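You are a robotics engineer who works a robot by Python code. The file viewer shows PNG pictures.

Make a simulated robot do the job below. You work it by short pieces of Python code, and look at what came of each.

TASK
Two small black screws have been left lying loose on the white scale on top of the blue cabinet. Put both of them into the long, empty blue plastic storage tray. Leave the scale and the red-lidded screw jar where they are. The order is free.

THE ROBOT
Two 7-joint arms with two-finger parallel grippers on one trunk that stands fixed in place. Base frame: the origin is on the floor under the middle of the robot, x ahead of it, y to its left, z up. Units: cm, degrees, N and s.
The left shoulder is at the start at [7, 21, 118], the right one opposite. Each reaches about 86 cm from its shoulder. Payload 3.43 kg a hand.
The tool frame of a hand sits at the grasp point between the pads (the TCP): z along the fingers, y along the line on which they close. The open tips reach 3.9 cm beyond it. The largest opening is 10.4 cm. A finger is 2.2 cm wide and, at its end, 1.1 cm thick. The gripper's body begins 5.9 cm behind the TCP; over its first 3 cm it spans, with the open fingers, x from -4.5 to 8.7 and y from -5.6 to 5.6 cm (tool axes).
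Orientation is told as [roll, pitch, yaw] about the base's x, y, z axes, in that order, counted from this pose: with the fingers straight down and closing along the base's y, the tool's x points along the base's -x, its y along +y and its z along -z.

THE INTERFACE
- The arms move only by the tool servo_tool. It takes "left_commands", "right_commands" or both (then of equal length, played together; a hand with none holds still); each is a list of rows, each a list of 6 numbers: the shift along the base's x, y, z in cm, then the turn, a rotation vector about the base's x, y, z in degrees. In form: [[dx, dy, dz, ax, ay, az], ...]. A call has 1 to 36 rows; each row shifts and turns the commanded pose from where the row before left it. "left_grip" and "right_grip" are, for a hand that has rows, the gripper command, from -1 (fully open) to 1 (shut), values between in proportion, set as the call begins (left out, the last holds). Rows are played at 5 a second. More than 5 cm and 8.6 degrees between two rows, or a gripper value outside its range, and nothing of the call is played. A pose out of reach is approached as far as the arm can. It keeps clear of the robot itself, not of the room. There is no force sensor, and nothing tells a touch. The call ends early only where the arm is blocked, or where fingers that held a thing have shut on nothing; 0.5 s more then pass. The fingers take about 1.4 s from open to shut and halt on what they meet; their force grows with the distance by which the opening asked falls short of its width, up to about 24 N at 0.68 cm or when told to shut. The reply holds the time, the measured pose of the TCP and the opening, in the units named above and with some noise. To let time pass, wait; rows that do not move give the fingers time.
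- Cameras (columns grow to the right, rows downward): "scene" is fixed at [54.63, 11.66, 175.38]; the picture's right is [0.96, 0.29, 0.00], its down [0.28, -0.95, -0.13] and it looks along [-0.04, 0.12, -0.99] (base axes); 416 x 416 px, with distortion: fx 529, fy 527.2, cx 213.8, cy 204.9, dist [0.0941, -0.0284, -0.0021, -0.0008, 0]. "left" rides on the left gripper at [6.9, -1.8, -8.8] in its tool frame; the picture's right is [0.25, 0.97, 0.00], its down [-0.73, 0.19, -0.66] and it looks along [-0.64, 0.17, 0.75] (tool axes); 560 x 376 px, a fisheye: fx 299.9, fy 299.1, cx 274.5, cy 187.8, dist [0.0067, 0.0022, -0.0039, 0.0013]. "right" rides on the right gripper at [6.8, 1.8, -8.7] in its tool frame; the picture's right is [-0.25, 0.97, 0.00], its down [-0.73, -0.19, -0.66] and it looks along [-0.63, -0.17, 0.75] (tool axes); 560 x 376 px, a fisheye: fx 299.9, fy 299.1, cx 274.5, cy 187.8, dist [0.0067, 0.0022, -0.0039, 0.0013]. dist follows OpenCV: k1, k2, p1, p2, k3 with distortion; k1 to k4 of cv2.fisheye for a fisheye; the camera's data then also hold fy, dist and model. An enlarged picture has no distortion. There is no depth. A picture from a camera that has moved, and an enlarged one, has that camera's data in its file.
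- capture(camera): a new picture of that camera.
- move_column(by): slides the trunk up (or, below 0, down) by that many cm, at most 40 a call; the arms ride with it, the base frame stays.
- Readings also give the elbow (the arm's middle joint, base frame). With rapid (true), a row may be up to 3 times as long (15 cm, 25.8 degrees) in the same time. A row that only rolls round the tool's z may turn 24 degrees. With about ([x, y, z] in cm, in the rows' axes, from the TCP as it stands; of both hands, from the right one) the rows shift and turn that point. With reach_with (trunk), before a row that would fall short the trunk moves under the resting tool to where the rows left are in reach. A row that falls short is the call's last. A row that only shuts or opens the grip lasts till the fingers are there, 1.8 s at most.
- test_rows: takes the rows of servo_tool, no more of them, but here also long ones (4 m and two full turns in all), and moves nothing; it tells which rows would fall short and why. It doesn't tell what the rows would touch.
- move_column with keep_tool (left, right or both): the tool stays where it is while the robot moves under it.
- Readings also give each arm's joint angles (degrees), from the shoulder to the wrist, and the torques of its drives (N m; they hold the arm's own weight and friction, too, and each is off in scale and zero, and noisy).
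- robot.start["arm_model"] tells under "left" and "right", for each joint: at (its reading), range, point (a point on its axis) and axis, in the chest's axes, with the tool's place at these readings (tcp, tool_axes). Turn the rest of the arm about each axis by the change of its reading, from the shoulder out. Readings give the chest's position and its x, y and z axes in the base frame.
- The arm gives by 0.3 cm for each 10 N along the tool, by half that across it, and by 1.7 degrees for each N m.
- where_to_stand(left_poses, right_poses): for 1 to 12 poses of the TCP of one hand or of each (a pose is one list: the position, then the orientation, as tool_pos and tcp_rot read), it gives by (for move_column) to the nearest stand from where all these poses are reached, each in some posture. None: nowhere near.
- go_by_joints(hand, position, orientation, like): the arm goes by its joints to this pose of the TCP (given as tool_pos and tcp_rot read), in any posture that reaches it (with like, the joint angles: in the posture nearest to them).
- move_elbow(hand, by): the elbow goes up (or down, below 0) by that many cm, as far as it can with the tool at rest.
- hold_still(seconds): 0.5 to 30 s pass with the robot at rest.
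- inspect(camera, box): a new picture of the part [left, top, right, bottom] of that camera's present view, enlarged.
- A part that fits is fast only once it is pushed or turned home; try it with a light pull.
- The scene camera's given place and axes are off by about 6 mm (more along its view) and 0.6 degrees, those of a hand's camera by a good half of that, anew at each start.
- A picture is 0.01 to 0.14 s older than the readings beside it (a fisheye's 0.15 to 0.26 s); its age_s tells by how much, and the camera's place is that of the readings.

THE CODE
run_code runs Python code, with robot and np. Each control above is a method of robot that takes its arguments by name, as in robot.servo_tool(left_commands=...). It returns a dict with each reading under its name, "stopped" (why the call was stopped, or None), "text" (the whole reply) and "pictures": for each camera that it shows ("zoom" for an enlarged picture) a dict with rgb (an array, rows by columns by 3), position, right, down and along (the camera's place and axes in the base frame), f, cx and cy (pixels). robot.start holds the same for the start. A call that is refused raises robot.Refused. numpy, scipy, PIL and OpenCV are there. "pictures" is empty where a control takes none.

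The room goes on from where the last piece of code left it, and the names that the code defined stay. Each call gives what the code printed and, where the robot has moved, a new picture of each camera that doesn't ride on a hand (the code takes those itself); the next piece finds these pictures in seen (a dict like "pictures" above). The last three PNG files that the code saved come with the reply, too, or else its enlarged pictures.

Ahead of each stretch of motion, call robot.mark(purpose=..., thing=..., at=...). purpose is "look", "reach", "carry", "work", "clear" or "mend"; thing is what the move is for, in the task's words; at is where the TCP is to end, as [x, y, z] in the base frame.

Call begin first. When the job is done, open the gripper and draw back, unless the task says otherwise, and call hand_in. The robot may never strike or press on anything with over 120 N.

Request:
begin()

```text
The code runs in /workdir/runs/start0.
clock: 0.0
left_tool_pos: [43.21, 40.29, 106.63]
left_tcp_rot: [0.0, 0.1, 0.0]
left_gripper_width: 10.41
left_joint angles: [-24.8, 133.5, 20.6, 109.5, -64.6, 32.2, 134.5]
left_joint torques: [11.43, 12.14, 6.38, -3.82, -0.01, -0.11, 0.18]
left_elbow: [20.24, 45.88, 139.7]
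right_tool_pos: [51.37, -1.7, 103.04]
right_tcp_rot: [0.0, -0.1, 0.0]
right_gripper_width: 10.39
right_joint angles: [112.7, 7.0, -100.5, 86.6, -83.7, 22.7, 168.9]
right_joint torques: [19.96, -0.51, 8.14, -3.45, 0.43, -0.12, 0.18]
right_elbow: [40.26, -22.22, 131.1]
trunk travel left (down, up): [-67.5, 26.5]
chest position: [0.44, 0.21, 118.06]
chest axes: [[1.0, 0.0, -0.0039], [0.0, 1.0, -0.0016], [0.0039, 0.0016, 1.0]]
at 0 s; pictures: scene
```

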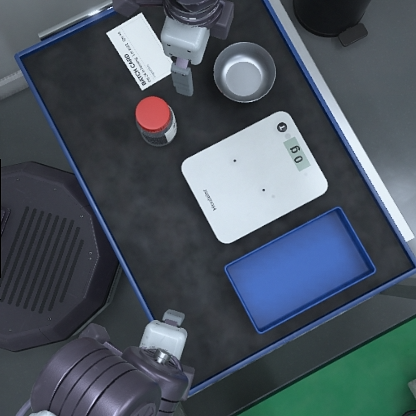

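```python
from PIL import Image
print(robot.start.keys())
print(robot.start['arm_model'])
z=robot.inspect(camera='scene',box=[215,140,285,210])
p=z['pictures']['zoom']; print({k:v for k,v in p.items() if k!='rgb'}, p['rgb'].shape)
z0=p
Image.fromarray(p['rgb']).save('z0.png')
for c in ['left','right']:
    r=robot.capture(camera=c); p=r['pictures'][c]; print({k:v for k,v in p.items() if k!='rgb'})
    Image.fromarray(p['rgb']).save(c+'.png')
```

```text
dict_keys(['stopped', 'text', 'clock', 'left_tool_pos', 'left_tcp_rot', 'left_gripper_width', 'left_joint angles', 'left_joint torques', 'left_elbow', 'right_tool_pos', 'right_tcp_rot', 'right_gripper_width', 'right_joint angles', 'right_joint torques', 'right_elbow', 'trunk travel left (down, up)', 'chest position', 'chest axes', 'pictures', 'arm_model'])
{'left': {'at': [-24.78, 133.54, 20.56, 109.54, -64.58, 32.24, 134.54], 'range': [[-66.0, 170.0], [-23.0, 147.0], [-147.0, 147.0], [2.0, 144.0], [-84.0, 84.0], [-115.0, 115.0], [-172.0, 172.0]], 'point': [[6.54, 13.69, 0.07], [6.54, 20.76, 0.08], [9.59, 28.47, 6.77], [19.61, 45.73, 21.9], [39.39, 37.07, 15.52], [42.27, 39.96, 9.14], [42.31, 39.98, 3.64]], 'axis': [[0.0, -1.0, -0.0016], [0.9095, 0.0007, -0.4156], [-0.2863, -0.7238, -0.6278], [0.0373, 0.6463, -0.7622], [-0.59, -0.6013, -0.5388], [-0.7124, 0.7017, -0.003], [-0.0066, -0.0024, 1.0]], 'slides': [False, False, False, False, False, False, False], 'tcp': [42.4, 40.01, -10.81], 'tool_axes': [[-1.0, 0.0005, -0.0066], [0.0005, 1.0, 0.0024], [0.0066, 0.0024, -1.0]]}, 'right': {'at': [112.67, 6.99, -100.5, 86.62, -83.72, 22.74, 168.86], 'range': [[-66.0, 170.0], [-23.0, 147.0], [-147.0, 147.0], [2.0, 144.0], [-84.0, 84.0], [-115.0, 115.0], [-172.0, 172.0]], 'point': [[6.54, -14.08, 0.03], [6.54, -21.15, 0.02], [16.28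, -22.45, 4.13], [39.56, -22.53, 13.36], [47.53, -1.49, 12.39], [50.45, -2.04, 5.42], [50.49, -2.03, -0.08]], 'axis': [[0.0, -1.0, -0.0016], [0.389, 0.0015, -0.9212], [0.9144, -0.1223, 0.3859], [-0.3621, 0.1793, 0.9147], [0.9021, -0.1796, 0.3923], [0.1936, 0.9811, 0.0039], [0.0069, 0.0026, -1.0]], 'slides': [False, False, False, False, False, False, False], 'tcp': [50.59, -1.99, -14.53], 'tool_axes': [[-1.0, 0.0004, -0.0069], [0.0004, 1.0, 0.0026], [0.0069, 0.0026, -1.0]]}}
{'position': array([ 54.63,  11.66, 175.38]), 'right': array([0.9582, 0.2859, 0.    ]), 'down': array([ 0.2836, -0.9503, -0.1284]), 'along': array([-0.0367,  0.123 , -0.9917]), 'f': 3140.3, 'cx': -6.8, 'cy': 385.7, 'age_s': 0.098} (416, 416, 3)
{'position': array([ 36.37,  38.39, 115.51]), 'right': array([-0.2527,  0.9675, -0.0016]), 'down': array([0.732 , 0.1922, 0.6536]), 'along': array([ 0.6327,  0.164 , -0.7568]), 'f': 299.9, 'cx': 274.5, 'cy': 187.8, 'fy': 299.1, 'dist': array([ 0.0067,  0.0022, -0.0039,  0.0013]), 'model': 'fisheye', 'age_s': 0.185}
{'position': array([4.455e+01, 6.000e-02, 1.117e+02]), 'right': array([ 0.2525,  0.9676, -0.002 ]), 'down': array([ 0.7308, -0.1893,  0.6558]), 'along': array([ 0.6341, -0.1671, -0.7549]), 'f': 299.9, 'cx': 274.5, 'cy': 187.8, 'fy': 299.1, 'dist': array([ 0.0067,  0.0022, -0.0039,  0.0013]), 'model': 'fisheye', 'age_s': 0.205}
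at 4 s; pictures: z0.png, left.png, right.png
```

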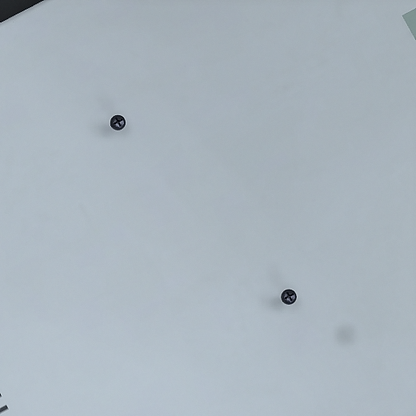

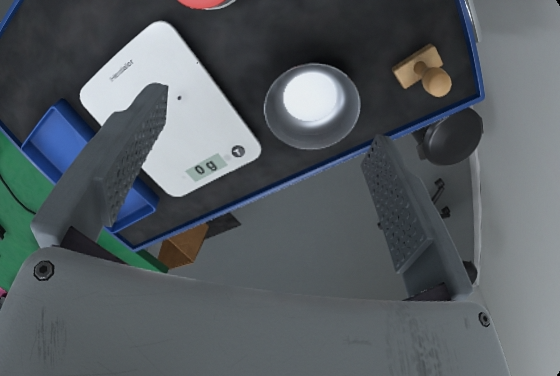

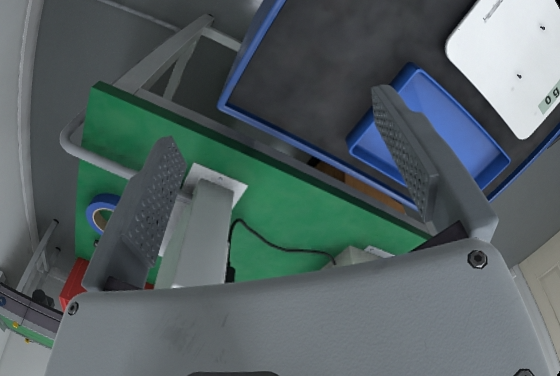

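```python
zr=robot.inspect(camera='right',box=[485,20,555,90])['pictures']['zoom']
zl=robot.inspect(camera='left',box=[150,70,210,130])['pictures']['zoom']
for n,p in (('zr',zr),('zl',zl)):
    print({k:v for k,v in p.items() if k!='rgb'}, p['rgb'].shape)
    Image.fromarray(p['rgb']).resize((p['rgb'].shape[1]*2,p['rgb'].shape[0]*2),Image.LANCZOS).save(n+'.png')
```

```text
{'position': array([4.455e+01, 6.000e-02, 1.117e+02]), 'right': array([ 0.2525,  0.9676, -0.002 ]), 'down': array([ 0.7308, -0.1893,  0.6558]), 'along': array([ 0.6341, -0.1671, -0.7549]), 'f': 761.5, 'cx': -671.1, 'cy': 805.3, 'age_s': 0.211} (560, 560, 3)
{'position': array([ 36.37,  38.39, 115.51]), 'right': array([-0.2527,  0.9675, -0.0016]), 'down': array([0.732 , 0.1922, 0.6536]), 'along': array([ 0.6327,  0.1641, -0.7568]), 'f': 2089.0, 'cx': 997.5, 'cy': 949.0, 'age_s': 0.199} (560, 560, 3)
at 7 s; pictures: zr.png, zl.png
```

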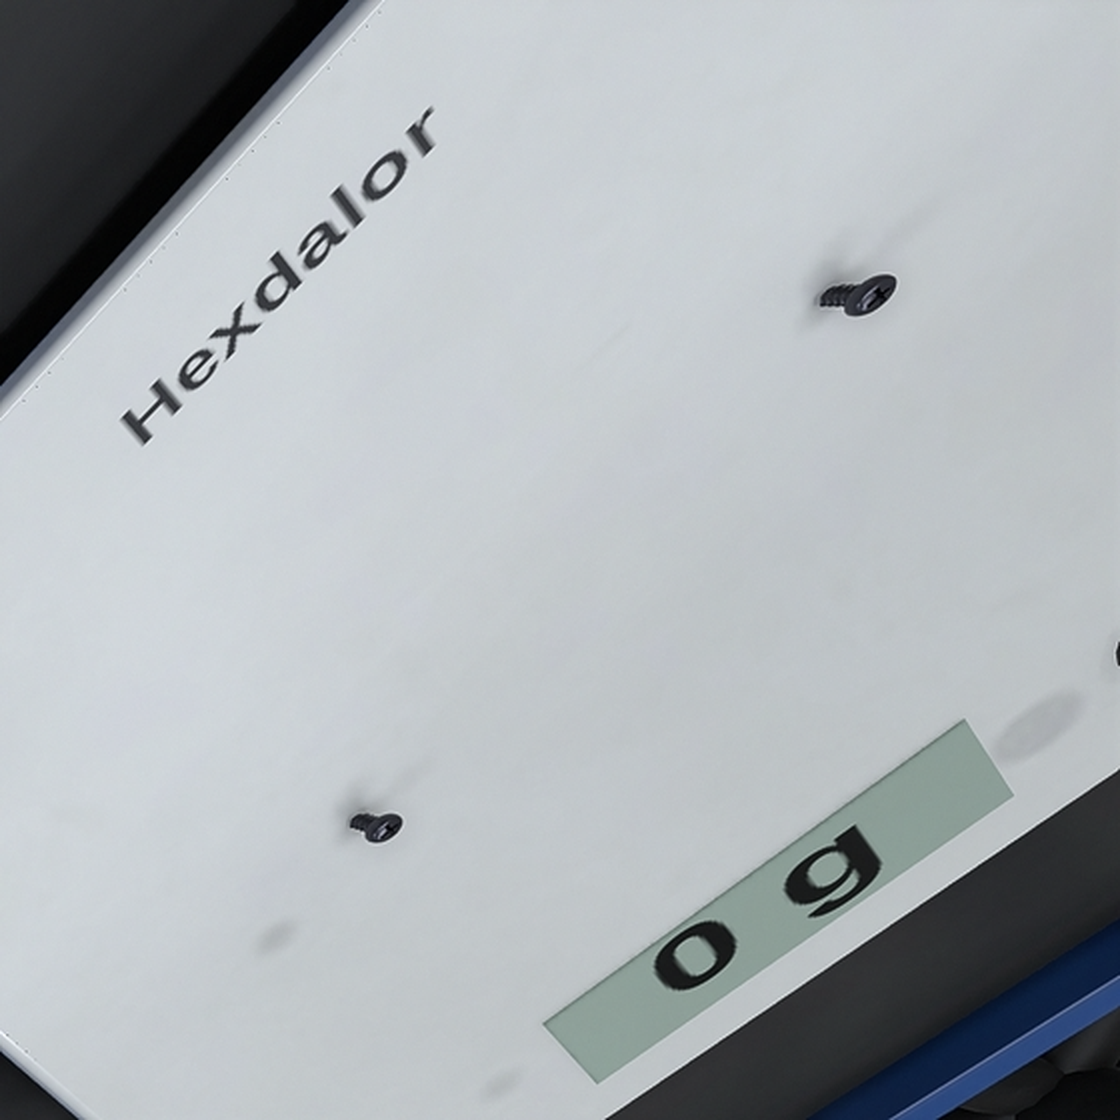

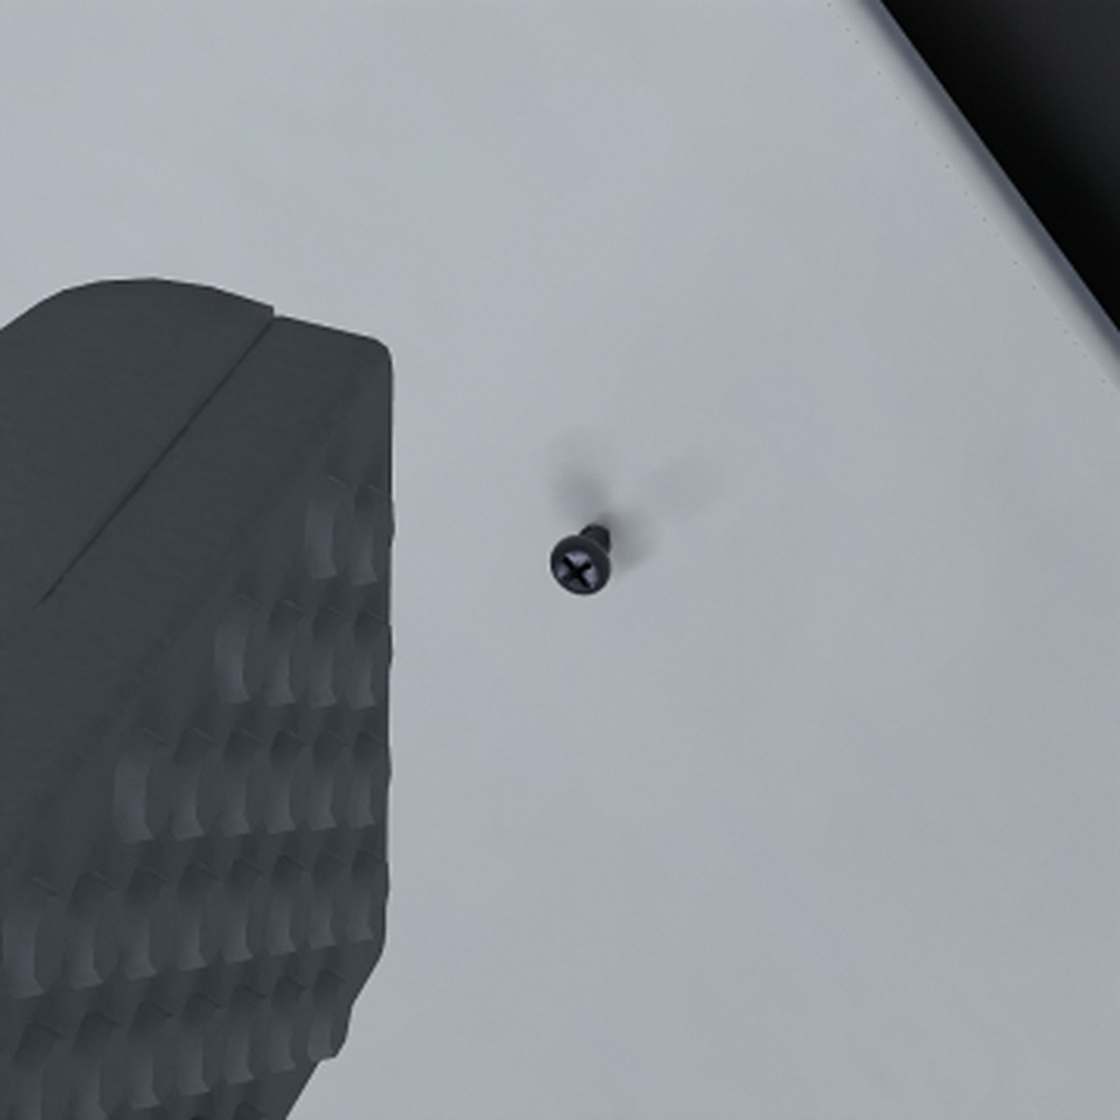

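```python
import cv2
def ray(p,u,v):
    f=p['f']; fy=p.get('fy',f)
    if 'dist' in p and p['dist'] is not None:
        K=np.array([[f,0,p['cx']],[0,fy,p['cy']],[0,0,1.]])
        pt=np.array([[[u,v]]],float)
        if p.get('model')=='fisheye': q=cv2.fisheye.undistortPoints(pt,K,np.array(p['dist'],float))[0,0]
        else: q=cv2.undistortPoints(pt,K,np.array(p['dist'],float))[0,0]
    else: q=[(u-p['cx'])/f,(v-p['cy'])/fy]
    d=q[0]*np.array(p['right'])+q[1]*np.array(p['down'])+np.array(p['along'])
    return np.array(p['position'],float),d/np.linalg.norm(d)
def tri(*rs):
    A=np.zeros((3,3));b=np.zeros(3)
    for o,d in rs:
        M=np.eye(3)-np.outer(d,d);A+=M;b+=M@o
    x=np.linalg.solve(A,b)
    return x.round(2),[round(float(np.linalg.norm(np.cross(x-o,d))),2) for o,d in rs]
def onz(r,z):
    o,d=r; return (o+d*(z-o[2])/d[2]).round(2)
def proj(p,X):
    d=np.array(X,float)-p['position']; c=np.array([d@p['right'],d@p['down'],d@p['along']])
    f=p['f'];fy=p.get('fy',f)
    if 'dist' in p and p['dist'] is not None:
        K=np.array([[f,0,p['cx']],[0,fy,p['cy']],[0,0,1.]])
        if p.get('model')=='fisheye': return cv2.fisheye.projectPoints(c.reshape(1,1,3),np.zeros(3),np.zeros(3),K,np.array(p['dist'],float))[0][0,0]
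        return cv2.projectPoints(c.reshape(1,1,3),np.zeros(3),np.zeros(3),K,np.array(p['dist'],float))[0][0,0]
    return np.array([p['cx']+f*c[0]/c[2],p['cy']+fy*c[1]/c[2]])
A_s=ray(z0,118,122.3);B_s=ray(z0,288.7,297)
A_r=ray(zr,872/2,295/2);B_r=ray(zr,384/2,828/2)
A_l=ray(zl,579/2,566/2)
print(tri(A_s,A_r),tri(A_s,A_l),tri(A_l,A_r),tri(A_s,A_l,A_r))
print(tri(B_s,B_r))
print('foot',tri(ray(zr,822/2,297/2),ray(zl,596/2,535/2)))
S=robot.start['pictures']['scene']
zs=robot.inspect(camera='scene',box=[170,90,400,345])['pictures']['zoom']
Image.fromarray(zs['rgb']).resize((zs['rgb'].shape[1]*2,zs['rgb'].shape[0]*2),Image.LANCZOS).save('zs.png')
zr2=robot.inspect(camera='right',box=[335,40,535,210])['pictures']['zoom']
Image.fromarray(zr2['rgb']).resize((zr2['rgb'].shape[1]*2,zr2['rgb'].shape[0]*2),Image.LANCZOS).save('zr2.png')
zl2=robot.inspect(camera='left',box=[10,10,280,250])['pictures']['zoom']
Image.fromarray(zl2['rgb']).resize((zl2['rgb'].shape[1]*2,zl2['rgb'].shape[0]*2),Image.LANCZOS).save('zl2.png')
```

```text
(array([52.72, 32.03, 81.63]), [0.25, 0.25]) (array([52.34, 31.31, 84.19]), [0.32, 0.32]) (array([52.72, 30.75, 82.79]), [0.09, 0.09]) (array([52.64, 31.18, 82.86]), [0.67, 0.41, 0.38])
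(array([59.18, 28.24, 81.84]), [0.29, 0.29])
foot (array([52.74, 30.73, 82.15]), [0.09, 0.09])
at 12 s; pictures: zs.png, zr2.png, zl2.png
```

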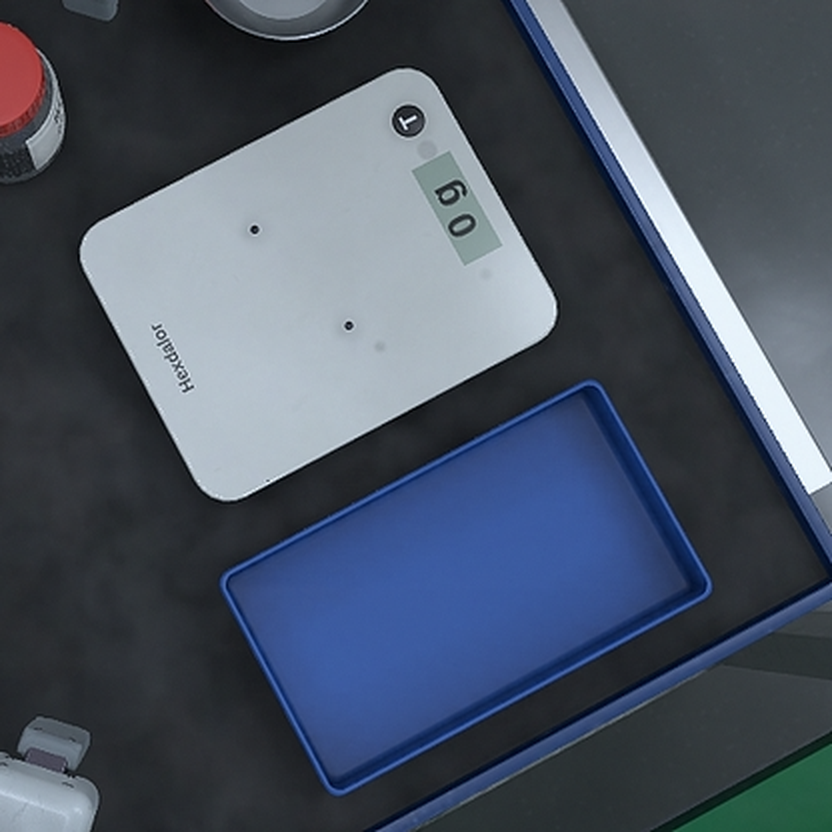

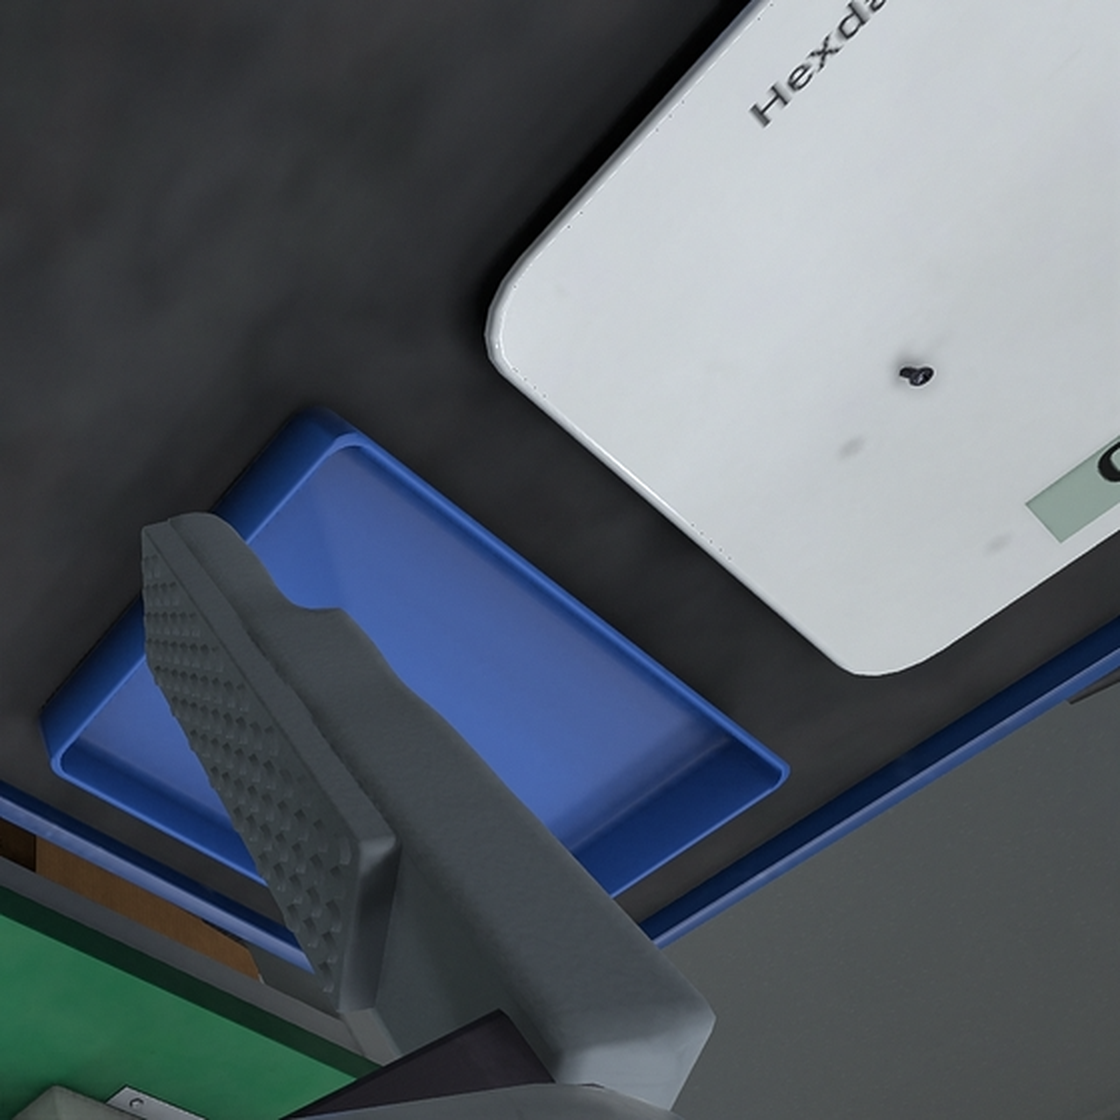

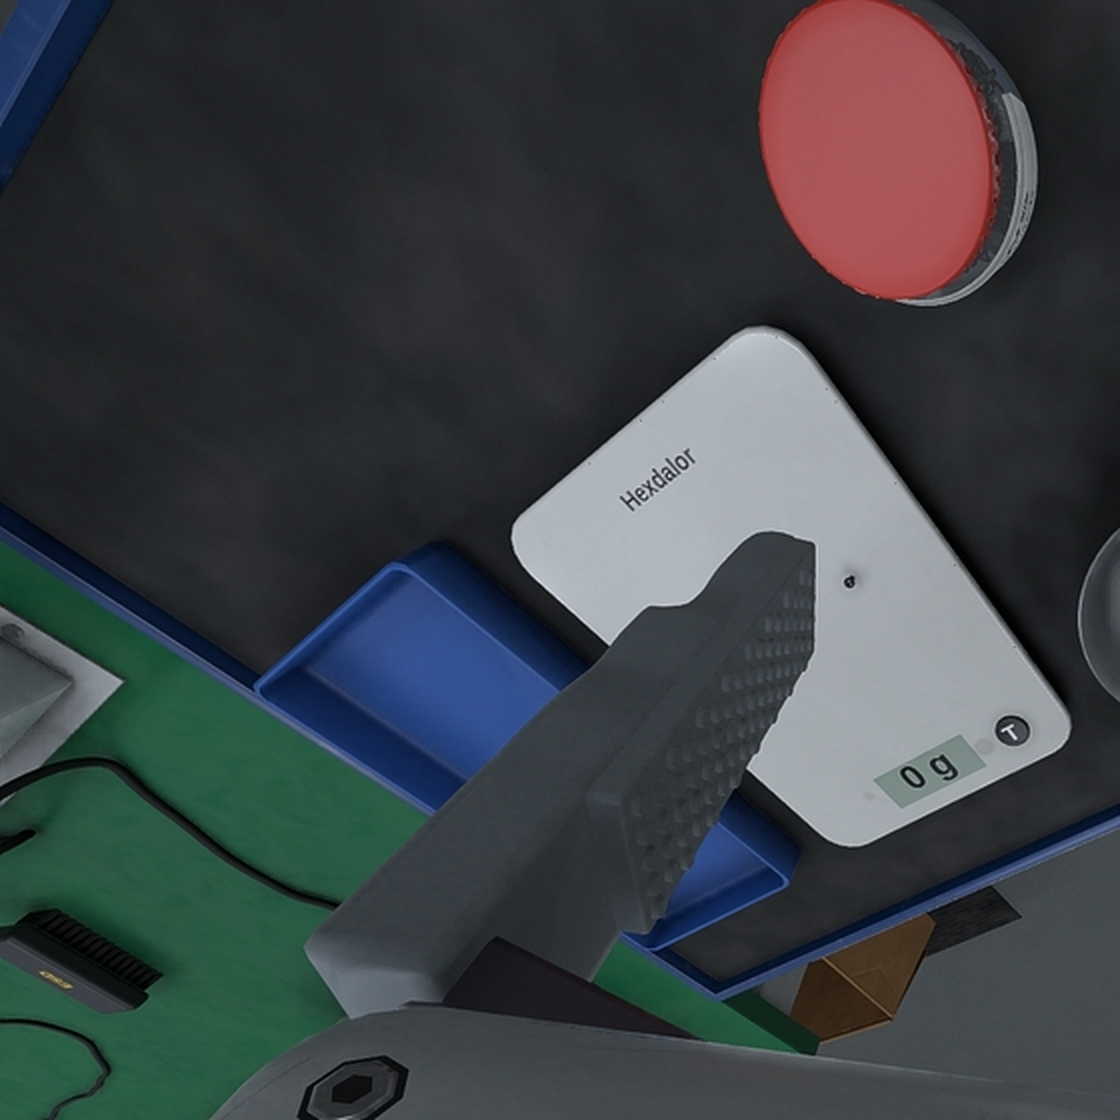

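```python
h=lambda p,u,v: ray(p,(u+.5)/2-.5,(v+.5)/2-.5)
print('tray c1',tri(h(zs,224,578),h(zr2,350,438),h(zl2,397,565)), tri(h(zr2,350,438),h(zl2,397,565)))
print('tray c2',tri(h(zs,336,793),h(zr2,55,770),h(zl2,258,688)), tri(h(zr2,55,770),h(zl2,258,688)))
print('tray c3',tri(h(zs,597,383),h(zr2,787,773),h(zl2,787,884)), tri(h(zr2,787,773),h(zl2,787,884)))
print('tray c1 bottom',tri(h(zr2,312,405),h(zl2,437,540)))
print('disp',tri(h(zr,543,1024),h(zl2,873,779)),tri(h(zr,598,1083),h(zl2,897,808)),tri(h(zr,964,719),h(zl2,962,735)),tri(h(zr,1014,795),h(zl2,987,765)))
print('H',tri(h(zr,143,447),h(zl2,630,512)))
for u,v in [(224,578),(336,793),(597,383),(710,592)]: print(onz(h(zs,u,v),83))
print('jar',tri(ray(S,153,113),h(zl2,875,145)))
print('bowl',onz(ray(S,244,72),85))
print('head dia', 16/3140*93)
```

```text
tray c1 (array([56.25, 12.62, 83.99]), [0.65, 0.47, 0.26]) (array([56.34, 12.18, 83.85]), [0.03, 0.03])
tray c2 (array([64.84,  3.92, 84.03]), [0.43, 0.33, 0.17]) (array([64.95,  3.61, 83.9 ]), [0.08, 0.08])
tray c3 (array([72.32, 28.4 , 83.48]), [0.52, 0.45, 0.44]) (array([72.15, 28.06, 83.55]), [0.33, 0.33])
tray c1 bottom (array([56.23, 12.18, 81.24]), [0.04, 0.04])
disp (array([64.11, 32.34, 82.25]), [0.15, 0.15]) (array([65.65, 33.82, 82.45]), [0.2, 0.2]) (array([60.  , 36.71, 82.11]), [0.18, 0.18]) (array([61.59, 38.3 , 82.17]), [0.17, 0.17])
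H (array([52.08, 21.48, 82.47]), [0.05, 0.05])
[56.23 13.28 83.  ]
[64.99  4.27 83.  ]
[72.51 29.01 83.  ]
[81.11 19.94 83.  ]
jar (array([37.56, 33.34, 92.4 ]), [0.37, 0.37])
bowl [49.61 47.17 85.  ]
head dia 0.4738853503184713
at 12 s; pictures: none, as the robot has not moved
```

```python
def zoom(cam,box,name,k=2):
    r=robot.inspect(camera=cam,box=[int(round(b)) for b in box]); p=r['pictures']['zoom']
    Image.fromarray(p['rgb']).resize((p['rgb'].shape[1]*k,p['rgb'].shape[0]*k),Image.LANCZOS).save(name+'.png')
    return p
f0a=zoom('left',[125,65,195,135],'f0a')
f0b=zoom('left',[345,115,415,185],'f0b')
d0=zoom('left',[175,120,255,200],'d0')
print(robot.test_rows(left_commands=[[9.5,-9.5,-13,0,0,0],[0,0,-7.5,0,0,0],[0,0,5,0,0,0],[14,-16,0,0,0,0],[0,0,-5.5,0,0,0],[0,0,5.5,0,0,0],[-7.5,12.5,0,0,0,0],[0,0,-5,0,0,0]])['text'])
```

```text
left hand would fall short: row 2, 4, 5, 6, 7, 8 (row 2: joint 1, 2 at its end (1 is at the shoulder); short by 0.6 cm and 0.0 degrees; another posture of the arm reaches the last pose; with reach_with the robot looks for a place from which the rows are in reach)
at 16 s; pictures: scene, f0a.png, f0b.png, d0.png
```

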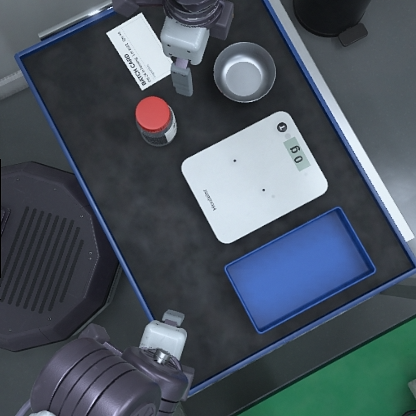

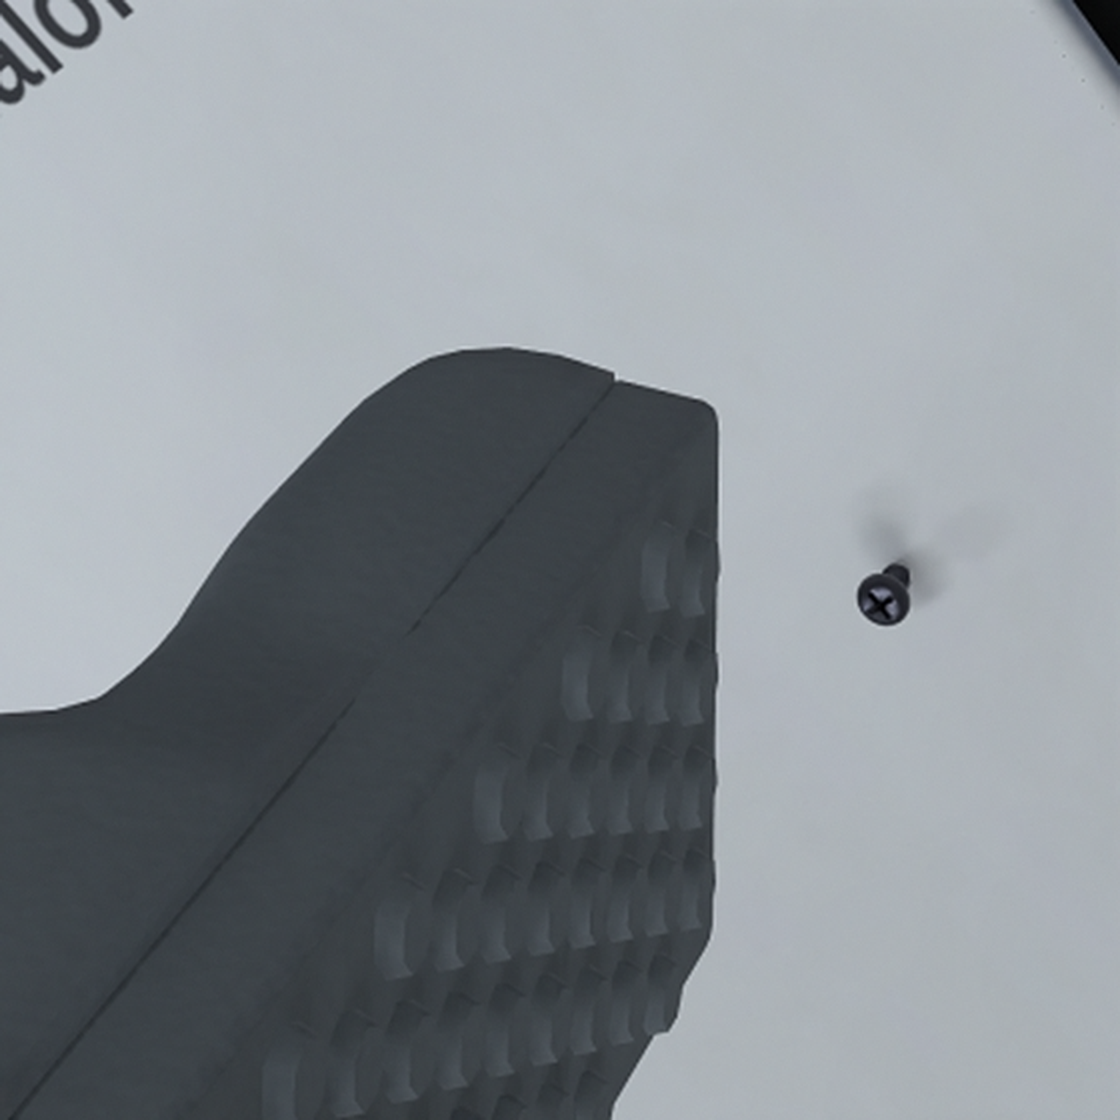

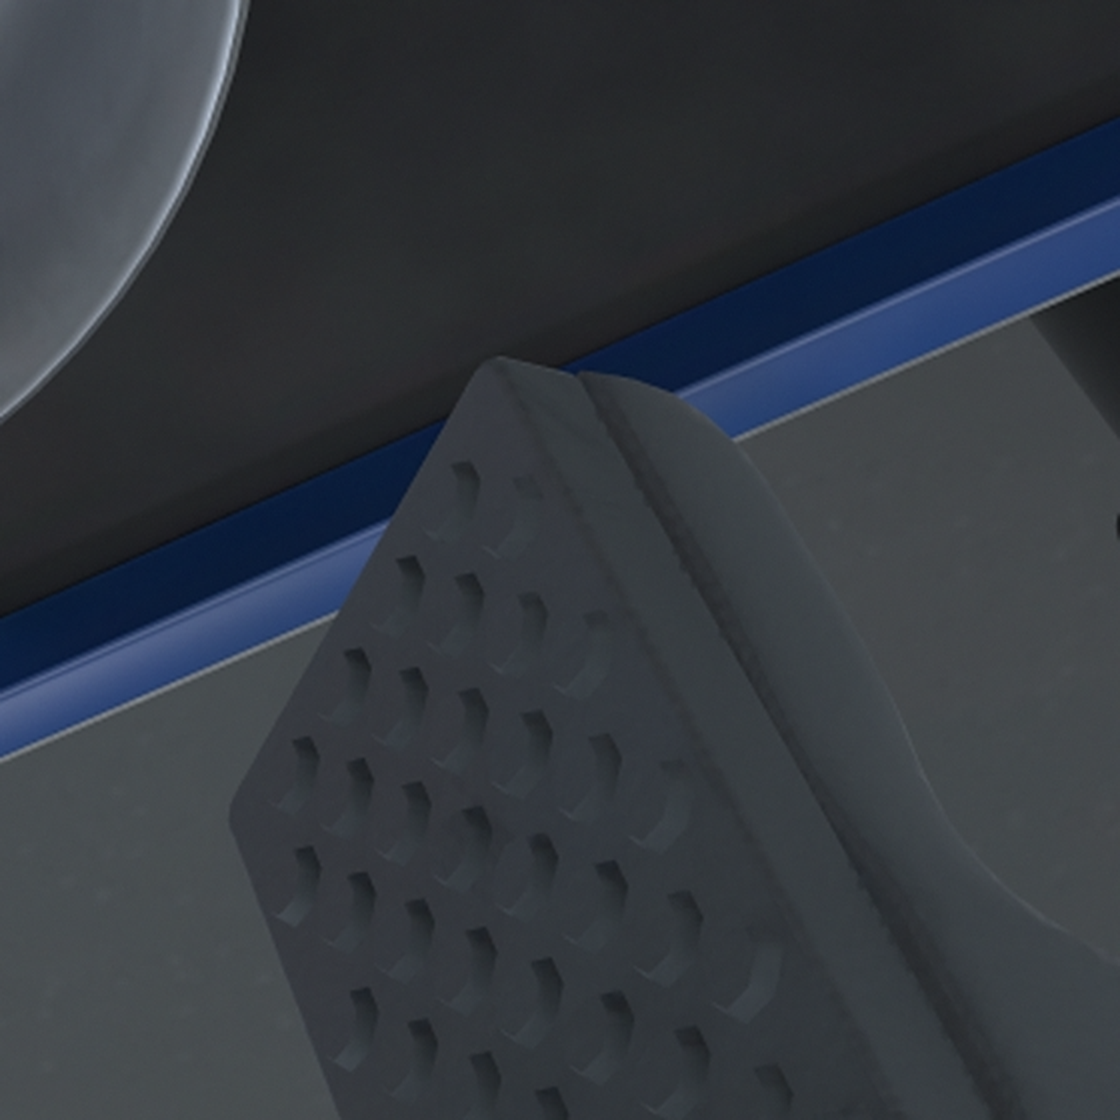

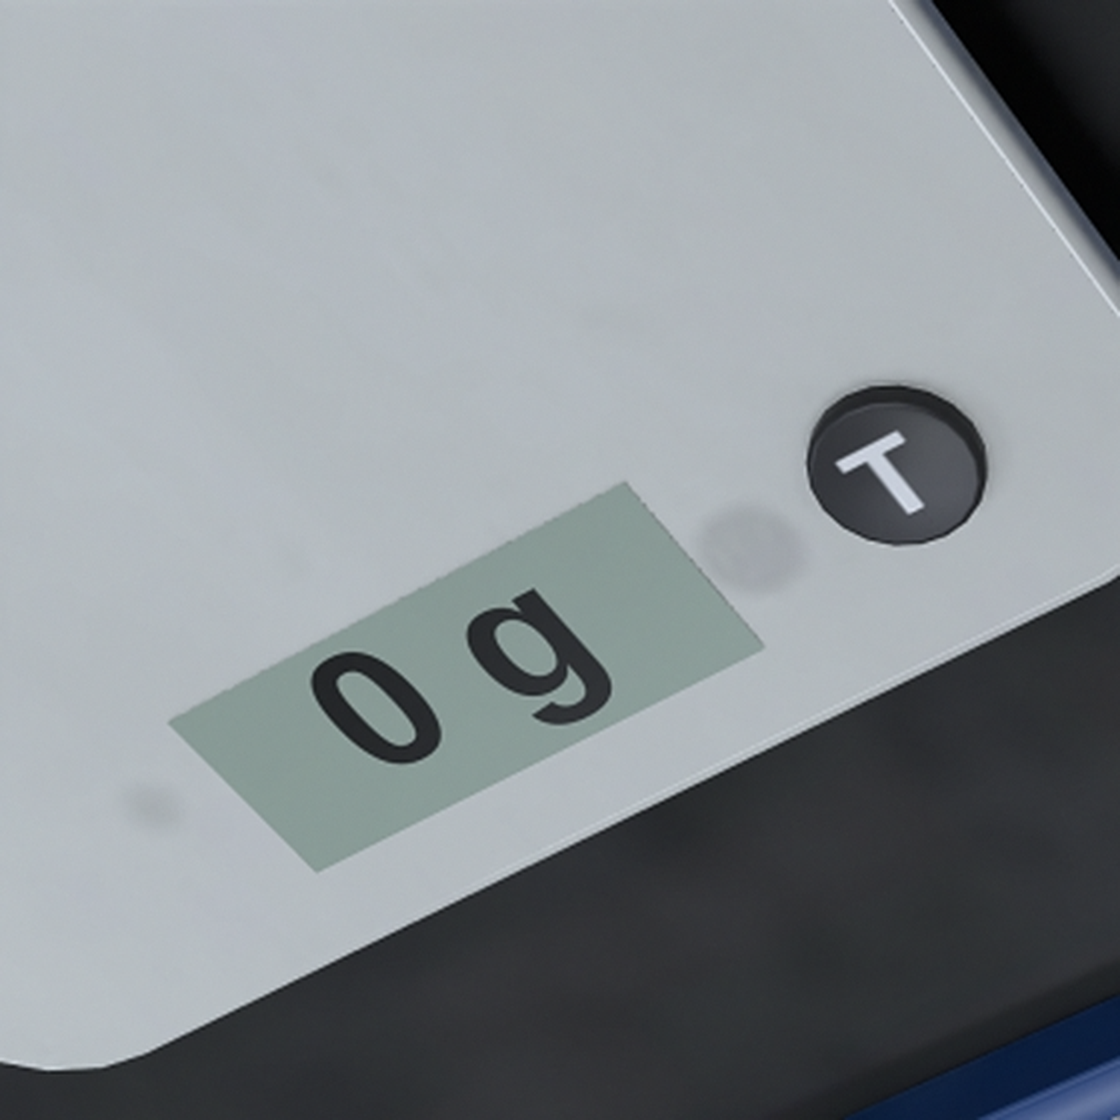

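```python
for yaw in (-45,-30,-15,15,30,45):
    print(yaw,robot.test_rows(left_commands=[[9.5,-9.5,-13,0,0,yaw],[0,0,-7.5,0,0,0],[0,0,5,0,0,0],[13,-15,0,0,0,0],[0,0,-5.5,0,0,0],[0,0,5.5,0,0,0],[-6.5,11.5,0,0,0,0],[0,0,-5,0,0,0]])['text'])
for dz in (5,8,10,12,15):
    print('col',dz,robot.test_rows(left_commands=[[9.5,-9.5,-13+dz,0,0,0],[0,0,-7.5,0,0,0],[0,0,5,0,0,0],[13,-15,0,0,0,0],[0,0,-5.5,0,0,0],[0,0,5.5,0,0,0],[-6.5,11.5,0,0,0,0],[0,0,-5,0,0,0]])['text'])
P=[[52.7,30.8,86.2,0,0,0],[59.2,27.2,86.2,0,0,0],[66,15,85.3,0,0,0],[68,18,85.3,0,0,0],[52.7,30.8,93,0,0,0]]
print(robot.where_to_stand(left_poses=P)['text'])
print(robot.where_to_stand(right_poses=[p[:5]+[45] for p in P])['text'])
```

```text
-45 left hand would fall short: row 4, 5, 6, 7, 8 (row 4: joint 1, 2 at its end (1 is at the shoulder); short by 16.7 cm and 0.0 degrees; another posture of the arm reaches the last pose; with reach_with the robot looks for a place from which the rows are in reach)
-30 left hand would fall short: row 2, 4, 5, 6, 7, 8 (row 2: joint 1, 2 at its end (1 is at the shoulder); short by 0.6 cm and 0.0 degrees; another posture of the arm reaches the last pose; with reach_with the robot looks for a place from which the rows are in reach)
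-15 left hand would fall short: row 2, 4, 5, 6, 7, 8 (row 2: joint 1, 2 at its end (1 is at the shoulder); short by 0.6 cm and 0.0 degrees; another posture of the arm reaches the last pose; with reach_with the robot looks for a place from which the rows are in reach)
15 left hand would fall short: row 2, 4, 5, 6, 7, 8 (row 2: joint 1, 2 at its end (1 is at the shoulder); short by 0.6 cm and 0.0 degrees; another posture of the arm reaches the last pose; with reach_with the robot looks for a place from which the rows are in reach)
30 left hand would fall short: row 2, 4, 5, 6, 7, 8 (row 2: joint 1, 7 at its end (1 is at the shoulder); short by 4.6 cm and 0.0 degrees; another posture of the arm reaches the last pose; with reach_with the robot looks for a place from which the rows are in reach)
45 left hand would fall short: row 1, 2, 3, 4, 5, 6, 7, 8 (row 1: joint 1, 7 at its end (1 is at the shoulder); short by 4.3 cm and 11.0 degrees; another posture of the arm reaches the last pose; with reach_with the robot looks for a place from which the rows are in reach)
col 5 left hand would fall short: row 4, 5, 6, 7, 8 (row 4: joint 1, 2 at its end (1 is at the shoulder); short by 14.7 cm and 0.0 degrees; another posture of the arm reaches the last pose; with reach_with the robot looks for a place from which the rows are in reach)
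col 8 left hand would fall short: row 4, 5, 6, 7, 8 (row 4: joint 1, 2 at its end (1 is at the shoulder); short by 14.3 cm and 0.0 degrees; another posture of the arm reaches the last pose; with reach_with the robot looks for a place from which the rows are in reach)
col 10 left hand would fall short: row 4, 5, 6, 7, 8 (row 4: joint 1, 2, 5 at its end (1 is at the shoulder); short by 14.3 cm and 0.0 degrees; another posture of the arm reaches the last pose; with reach_with the robot looks for a place from which the rows are in reach)
col 12 left hand would fall short: row 4, 5, 6, 7, 8 (row 4: joint 2, 5 at its end (1 is at the shoulder); short by 14.8 cm and 0.0 degrees; another posture of the arm reaches the last pose; with reach_with the robot looks for a place from which the rows are in reach)
col 15 left hand would fall short: row 4, 5, 6, 7, 8 (row 4: joint 2, 5 at its end (1 is at the shoulder); short by 16.2 cm and 0.0 degrees; another posture of the arm reaches the last pose; with reach_with the robot looks for a place from which the rows are in reach)
by: -10.0
by: None
at 16 s; pictures: scene
```

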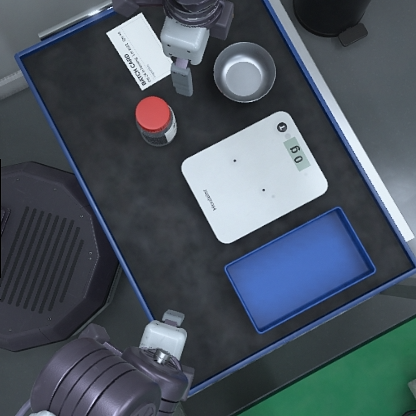

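```python
from scipy.spatial.transform import Rotation as Rot
from scipy.optimize import least_squares
AM=robot.start['arm_model']
CP=np.array(robot.start['chest position']);CA=np.array(robot.start['chest axes']).T
def fk(hand,q,dz=0):
    m=AM[hand];R=np.eye(3);t=np.zeros(3);pts=[]
    for i in range(7):
        a=np.array(m['axis'][i]);a=a/np.linalg.norm(a);p=np.array(m['point'][i])
        pts.append(R@p+t)
        Ri=Rot.from_rotvec(a*np.radians(q[i]-m['at'][i])).as_matrix()
        t=t+R@(p-Ri@p);R=R@Ri
    T=R@np.array(m['tcp'])+t;Ax=R@np.array(m['tool_axes']).T
    c=CP+[0,0,dz]
    return CA@T+c,CA@Ax,[CA@p+c for p in pts]
R0=np.diag([-1,1,-1.])
def Rt(rpy): return Rot.from_euler('xyz',rpy,degrees=True).as_matrix()@R0
def ik(hand,pos,rpy,q0,dz=0,marg=3,w=0.002):
    rg=np.array(AM[hand]['range']);lo=rg[:,0]+marg;hi=rg[:,1]-marg;Rg=Rt(rpy);q0=np.clip(np.array(q0,float),lo+.01,hi-.01)
    def f(q):
        T,A,_=fk(hand,q,dz)
        return np.r_[T-pos,20*Rot.from_matrix(A@Rg.T).as_rotvec(),w*(q-q0)]
    s=least_squares(f,q0,bounds=(lo,hi),max_nfev=80)
    return s.x,np.linalg.norm(s.fun[:6])
qL=np.array(robot.start['left_joint angles'])
print(fk('left',qL)[0])
np.set_printoptions(suppress=True,precision=2,linewidth=150)
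for dz in (0,-6,-10,-14):
    print('dz',dz)
    for nm,q0 in (('same',qL),('other',[100,20,-90,70,-60,20,120]),('other2',[100,20,-90,70,60,-20,-40]),('o3',[100,20,90,70,60,20,-120])):
        for p in ([52.7,30.8,86.2],[59.2,27.2,86.2],[65,14,85.3],[67.5,17,85.3]):
            q,e=ik('left',np.array(p),[0,0,-15],q0,dz); print(nm,p,q.round(0),round(e,2),fk('left',q,dz)[2][3].round(0))
```

```text
[ 42.82386426  40.21553089 107.02055047]
dz 0
same [52.7, 30.8, 86.2] [-63. 144.  29.  99. -40.  14. 133.] 1.93 [ 35.  41. 129.]
same [59.2, 27.2, 86.2] [-63. 144.  32.  96. -36.  14. 133.] 6.21 [ 35.  41. 129.]
same [65, 14, 85.3] [-63. 144.  39. 101. -29.   8. 140.] 14.65 [ 35.  40. 130.]
same [67.5, 17, 85.3] [-63. 144.  37.  97. -28.   9. 137.] 14.69 [ 35.  40. 129.]
other [52.7, 30.8, 86.2] [  95.   43. -108.   89.  -75.    4.  120.] 0.0 [ 35.  43. 119.]
other [59.2, 27.2, 86.2] [  94.   30. -111.   68.  -74.   10.  114.] 0.0 [ 39.  36. 119.]
other [65, 14, 85.3] [  92.    2. -126.   38.  -68.   29.  116.] 0.0 [ 43.  20. 118.]
other [67.5, 17, 85.3] [  90.   -2. -144.   25.  -60.   47.  116.] 0.09 [ 42.  18. 116.]
other2 [52.7, 30.8, 86.2] [  25.    5.   11.  100.    0. -112.  -27.] 6.13 [25. 25. 87.]
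other2 [59.2, 27.2, 86.2] [  39.    4.    5.   80.    0. -112.  -22.] 3.68 [31. 24. 92.]
other2 [65, 14, 85.3] [  57.   -5.  -24.   46.   57. -110.  -53.] 0.0 [ 38.  17. 101.]
other2 [67.5, 17, 85.3] [  62.   -6.  -12.   35.   49. -101.  -52.] 0.0 [ 39.  17. 104.]
o3 [52.7, 30.8, 86.2] [  89.  -20.   98.   85.   81.    1. -169.] 0.68 [ 41.  12. 117.]
o3 [59.2, 27.2, 86.2] [  91.  -17.  104.   66.   78.    7. -155.] 0.0 [ 42.  13. 118.]
o3 [65, 14, 85.3] [  90.  -15.  120.   33.   73.   25. -127.] 0.0 [ 42.  14. 117.]
o3 [67.5, 17, 85.3] [  90.   -5.  144.   24.   60.   47. -138.] 0.09 [ 43.  20. 116.]
dz -6
same [52.7, 30.8, 86.2] [-61. 144.  39.  96. -55.  20. 130.] 0.0 [ 34.  40. 124.]
same [59.2, 27.2, 86.2] [-63. 144.  43.  91. -50.  18. 130.] 3.99 [ 35.  40. 124.]
same [65, 14, 85.3] [-63. 144.  47.  99. -38.  11. 140.] 12.27 [ 35.  40. 124.]
same [67.5, 17, 85.3] [-63. 144.  45.  94. -37.  13. 136.] 12.32 [ 35.  40. 124.]
other [52.7, 30.8, 86.2] [ 101.   44. -107.   91.  -81.    8.  121.] 0.0 [ 34.  44. 117.]
other [59.2, 27.2, 86.2] [ 100.   31. -110.   70.  -79.   13.  114.] 0.0 [ 39.  37. 117.]
other [65, 14, 85.3] [  99.    3. -123.   41.  -74.   30.  115.] 0.0 [ 42.  20. 116.]
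other [67.5, 17, 85.3] [  99.   -1. -144.   33.  -61.   49.  118.] 0.01 [ 42.  19. 115.]
other2 [52.7, 30.8, 86.2] [  26.    5.   11.  107.    0. -112.  -27.] 9.32 [25. 25. 82.]
other2 [59.2, 27.2, 86.2] [  41.    4.    5.   84.    0. -112.  -22.] 6.92 [32. 24. 87.]
other2 [65, 14, 85.3] [  56.   -6.   -4.   57.    1. -112.   -9.] 2.32 [38. 17. 95.]
other2 [67.5, 17, 85.3] [  60.   -3.   -5.   52.    8. -112.  -17.] 0.37 [39. 19. 97.]
o3 [52.7, 30.8, 86.2] [  98.  -20.  102.   86.   81.   11. -169.] 1.44 [ 41.  12. 116.]
o3 [59.2, 27.2, 86.2] [  98.  -17.  105.   69.   81.   12. -157.] 0.0 [ 41.  13. 116.]
o3 [65, 14, 85.3] [  97.  -16.  119.   36.   79.   26. -126.] 0.0 [ 42.  14. 115.]
o3 [67.5, 17, 85.3] [  98.   -6.  144.   30.   64.   49. -137.] 0.01 [ 43.  19. 114.]
dz -10
same [52.7, 30.8, 86.2] [-57. 144.  40.  96. -58.  23. 130.] 0.0 [ 33.  40. 123.]
same [59.2, 27.2, 86.2] [-63. 144.  51.  88. -61.  21. 126.] 3.11 [ 35.  40. 120.]
same [65, 14, 85.3] [-63. 144.  53.  97. -44.  13. 139.] 11.16 [ 35.  40. 120.]
same [67.5, 17, 85.3] [-63. 144.  50.  92. -43.  15. 135.] 11.21 [ 35.  40. 120.]
other [52.7, 30.8, 86.2] [ 109.   43. -112.   92.  -81.   14.  122.] 0.0 [ 34.  43. 116.]
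other [59.2, 27.2, 86.2] [ 106.   30. -112.   71.  -81.   18.  114.] 0.0 [ 38.  36. 116.]
other [65, 14, 85.3] [ 103.    3. -125.   42.  -76.   34.  114.] 0.0 [ 42.  20. 114.]
other [67.5, 17, 85.3] [ 101.   -2. -144.   30.  -68.   52.  112.] 0.06 [ 42.  18. 113.]
other2 [52.7, 30.8, 86.2] [  28.    6.   11.  110.    0. -112.  -27.] 11.35 [26. 25. 78.]
other2 [59.2, 27.2, 86.2] [  43.    5.    5.   87.    0. -112.  -22.] 8.93 [33. 24. 84.]
other2 [65, 14, 85.3] [  80.  -11.  -24.   12.   81. -112.  -80.] 0.91 [ 41.  13. 105.]
other2 [67.5, 17, 85.3] [  77.   -7.  -23.   22.   72. -112.  -73.] 0.0 [ 42.  16. 103.]
o3 [52.7, 30.8, 86.2] [ 105.  -19.  105.   87.   81.   17. -169.] 1.66 [ 41.  12. 116.]
o3 [59.2, 27.2, 86.2] [ 104.  -17.  109.   71.   81.   18. -158.] 0.0 [ 41.  13. 116.]
o3 [65, 14, 85.3] [ 101.  -16.  122.   37.   81.   30. -126.] 0.0 [ 42.  14. 113.]
o3 [67.5, 17, 85.3] [ 101.   -5.  144.   29.   70.   51. -133.] 0.14 [ 42.  19. 112.]
dz -14
same [52.7, 30.8, 86.2] [-53. 144.  42.  95. -63.  27. 128.] 0.0 [ 32.  40. 120.]
same [59.2, 27.2, 86.2] [-63. 144.  59.  84. -71.  22. 122.] 2.66 [ 35.  40. 116.]
same [65, 14, 85.3] [-63. 144.  59.  94. -51.  15. 137.] 10.42 [ 35.  40. 116.]
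same [67.5, 17, 85.3] [-63. 144.  57.  90. -51.  16. 133.] 10.49 [ 35.  40. 116.]
other [52.7, 30.8, 86.2] [ 117.   42. -117.   92.  -81.   19.  122.] 0.0 [ 33.  43. 116.]
other [59.2, 27.2, 86.2] [ 112.   29. -118.   71.  -81.   24.  114.] 0.0 [ 38.  36. 115.]
other [65, 14, 85.3] [ 108.    1. -130.   42.  -76.   41.  115.] 0.0 [ 41.  19. 113.]
other [67.5, 17, 85.3] [ 106.   -2. -144.   31.  -71.   54.  110.] 0.34 [ 42.  18. 111.]
other2 [52.7, 30.8, 86.2] [  30.    6.   10.  113.    0. -112.  -27.] 13.29 [27. 25. 75.]
other2 [59.2, 27.2, 86.2] [  45.    5.    5.   88.    0. -112.  -22.] 10.81 [34. 24. 81.]
other2 [65, 14, 85.3] [  87.  -13.  -21.    5.   81. -111.  -82.] 0.87 [ 41.  12. 105.]
other2 [67.5, 17, 85.3] [  83.   -8.  -22.   13.   74. -112.  -77.] 0.0 [ 42.  15. 103.]
o3 [52.7, 30.8, 86.2] [ 111.  -18.  108.   87.   81.   23. -169.] 1.65 [ 40.  13. 116.]
o3 [59.2, 27.2, 86.2] [ 110.  -16.  112.   71.   81.   24. -158.] 0.0 [ 40.  14. 115.]
o3 [65, 14, 85.3] [ 106.  -14.  130.   37.   81.   38. -126.] 0.0 [ 41.  15. 112.]
o3 [67.5, 17, 85.3] [ 105.   -5.  144.   30.   73.   52. -131.] 0.45 [ 42.  19. 111.]
at 16 s; pictures: none, as the robot has not moved
```

```python
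for zz in (96,100,104):
  for yaw in (0,):
    qg,e=ik('left',np.array([52.7,30.8,zz]),[0,0,yaw],[100,45,-100,90,-75,10,135])
    print(zz,qg.round(0),e)
    for s in np.linspace(0,1,11):
        T,A,pts=fk('left',qL+(qg-qL)*s); print('  ',round(s,1),T.round(0),A[:,2].round(2),pts[3].round(0))
L0=robot.capture(camera='left')['pictures']['left']
for uv in [(478,200),(478,120),(470,20),(475,280)]: print(onz(ray(L0,*uv),0))
# present posture, with a lean of the tool
for dz in (0,-8):
  for p in ([52.7,30.8,82.6],[59.2,27.2,82.6],[64,15,82],[68,19,82],[72,23,82]):
    rg=np.array(AM['left']['range'])
    def f(q):
        T,A,_=fk('left',q,dz); return np.r_[10*(T+3.7*A[:,2]-p),A[:2,2],.0001*(q-qL)]
    s=least_squares(f,qL,bounds=(rg[:,0]+3,rg[:,1]-3)); A=fk('left',s.x,dz)[1]
    print(dz,p,s.x.round(0),A[:,2].round(2),np.degrees(np.arccos(-A[2,2])).round(0))
```

```text
96 [ 109.   43. -112.   92.  -81.   13.  137.] 0.0003137005908672639
   0.0 [ 43.  40. 107.] [ 0.  0. -1.] [ 20.  46. 140.]
   0.1 [ 40.  47. 107.] [ 0.08 -0.05 -1.  ] [ 14.  50. 138.]
   0.2 [ 37.  51. 104.] [ 0.14 -0.14 -0.98] [  9.  53. 133.]
   0.3 [ 35.  52. 100.] [ 0.17 -0.25 -0.95] [  7.  55. 128.]
   0.4 [36. 49. 95.] [ 0.17 -0.36 -0.92] [  8.  56. 122.]
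   0.5 [38. 45. 91.] [ 0.13 -0.45 -0.88] [ 11.  56. 117.]
   0.6 [40. 40. 89.] [ 0.07 -0.5  -0.86] [ 15.  55. 114.]
   0.7 [43. 35. 88.] [-0.   -0.49 -0.87] [ 21.  53. 114.]
   0.8 [46. 32. 89.] [-0.06 -0.39 -0.92] [ 27.  51. 116.]
   0.9 [50. 30. 92.] [-0.06 -0.23 -0.97] [ 31.  47. 120.]
   1.0 [53. 31. 96.] [ 0. -0. -1.] [ 34.  43. 126.]
100 [ 116.   42. -117.   92.  -81.   19.  137.] 0.0005010509929925975
   0.0 [ 43.  40. 107.] [ 0.  0. -1.] [ 20.  46. 140.]
   0.1 [ 40.  47. 107.] [ 0.08 -0.06 -0.99] [ 14.  50. 138.]
   0.2 [ 37.  51. 104.] [ 0.14 -0.16 -0.98] [  9.  53. 133.]
   0.3 [ 35.  51. 100.] [ 0.17 -0.28 -0.94] [  7.  55. 127.]
   0.4 [36. 48. 95.] [ 0.17 -0.41 -0.9 ] [  8.  56. 122.]
   0.5 [38. 44. 92.] [ 0.13 -0.5  -0.85] [ 11.  56. 117.]
   0.6 [41. 38. 90.] [ 0.06 -0.55 -0.83] [ 16.  55. 114.]
   0.7 [44. 34. 90.] [-0.02 -0.53 -0.85] [ 22.  53. 115.]
   0.8 [47. 30. 92.] [-0.07 -0.42 -0.9 ] [ 27.  50. 117.]
   0.9 [50. 29. 95.] [-0.07 -0.24 -0.97] [ 31.  47. 123.]
   1.0 [ 53.  31. 100.] [ 0. -0. -1.] [ 33.  43. 129.]
104 [ 123.   40. -121.   91.  -81.   25.  136.] 0.0007088120811485534
   0.0 [ 43.  40. 107.] [ 0.  0. -1.] [ 20.  46. 140.]
   0.1 [ 39.  47. 107.] [ 0.08 -0.07 -0.99] [ 13.  50. 137.]
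   0.2 [ 36.  50. 104.] [ 0.15 -0.19 -0.97] [  9.  53. 133.]
   0.3 [ 35.  50. 100.] [ 0.18 -0.32 -0.93] [  7.  56. 127.]
   0.4 [36. 47. 96.] [ 0.18 -0.45 -0.87] [  8.  56. 121.]
   0.5 [39. 42. 93.] [ 0.13 -0.56 -0.82] [ 12.  56. 117.]
   0.6 [42. 37. 92.] [ 0.05 -0.6  -0.8 ] [ 17.  55. 115.]
   0.7 [45. 32. 92.] [-0.04 -0.57 -0.82] [ 23.  53. 116.]
   0.8 [48. 29. 94.] [-0.09 -0.45 -0.89] [ 28.  50. 119.]
   0.9 [50. 29. 98.] [-0.08 -0.25 -0.96] [ 31.  46. 125.]
   1.0 [ 53.  31. 104.] [ 0. -0. -1.] [ 32.  42. 133.]
[110.31 189.5    0.  ]
[ 64.1  149.91  -0.  ]
[ 23.62 118.31   0.  ]
[194.93 270.6    0.  ]
0 [52.7, 30.8, 82.6] [-63. 144.  26. 100. -34.  12. 169.] [ 0.1  -0.08 -0.99] 7.0
0 [59.2, 27.2, 82.6] [-63. 144.  13. 103.  -0.  -6.  69.] [ 0.46 -0.26 -0.85] 32.0
0 [64, 15, 82] [-63. 144.  23. 106.  -0.  -6. 156.] [ 0.48 -0.42 -0.77] 40.0
0 [68, 19, 82] [-63. 144.  22. 101.  -0.  -6. 143.] [ 0.54 -0.36 -0.76] 40.0
0 [72, 23, 82] [-63. 144.  20.  96.  -0.  -6. 151.] [ 0.6  -0.29 -0.75] 42.0
code8:17: RuntimeWarning: invalid value encountered in arccos
  print(dz,p,s.x.round(0),A[:,2].round(2),np.degrees(np.arccos(-A[2,2])).round(0))
-8 [52.7, 30.8, 82.6] [-59. 144.  39.  96. -57.  22. 135.] [ 0. -0. -1.] nan
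-8 [59.2, 27.2, 82.6] [-63. 144.  44.  90. -49.  18. 169.] [ 0.16 -0.12 -0.98] 12.0
-8 [64, 15, 82] [-63. 144.  28. 104.   0.  -6.  52.] [ 0.53 -0.46 -0.71] 45.0
-8 [68, 19, 82] [-63. 144.  26.  99.  -0.  -6.  96.] [ 0.6  -0.39 -0.7 ] 46.0
-8 [72, 23, 82] [-63. 144.  25.  94.  -0.  -6. 111.] [ 0.66 -0.31 -0.68] 47.0
at 16 s; pictures: none, as the robot has not moved
```

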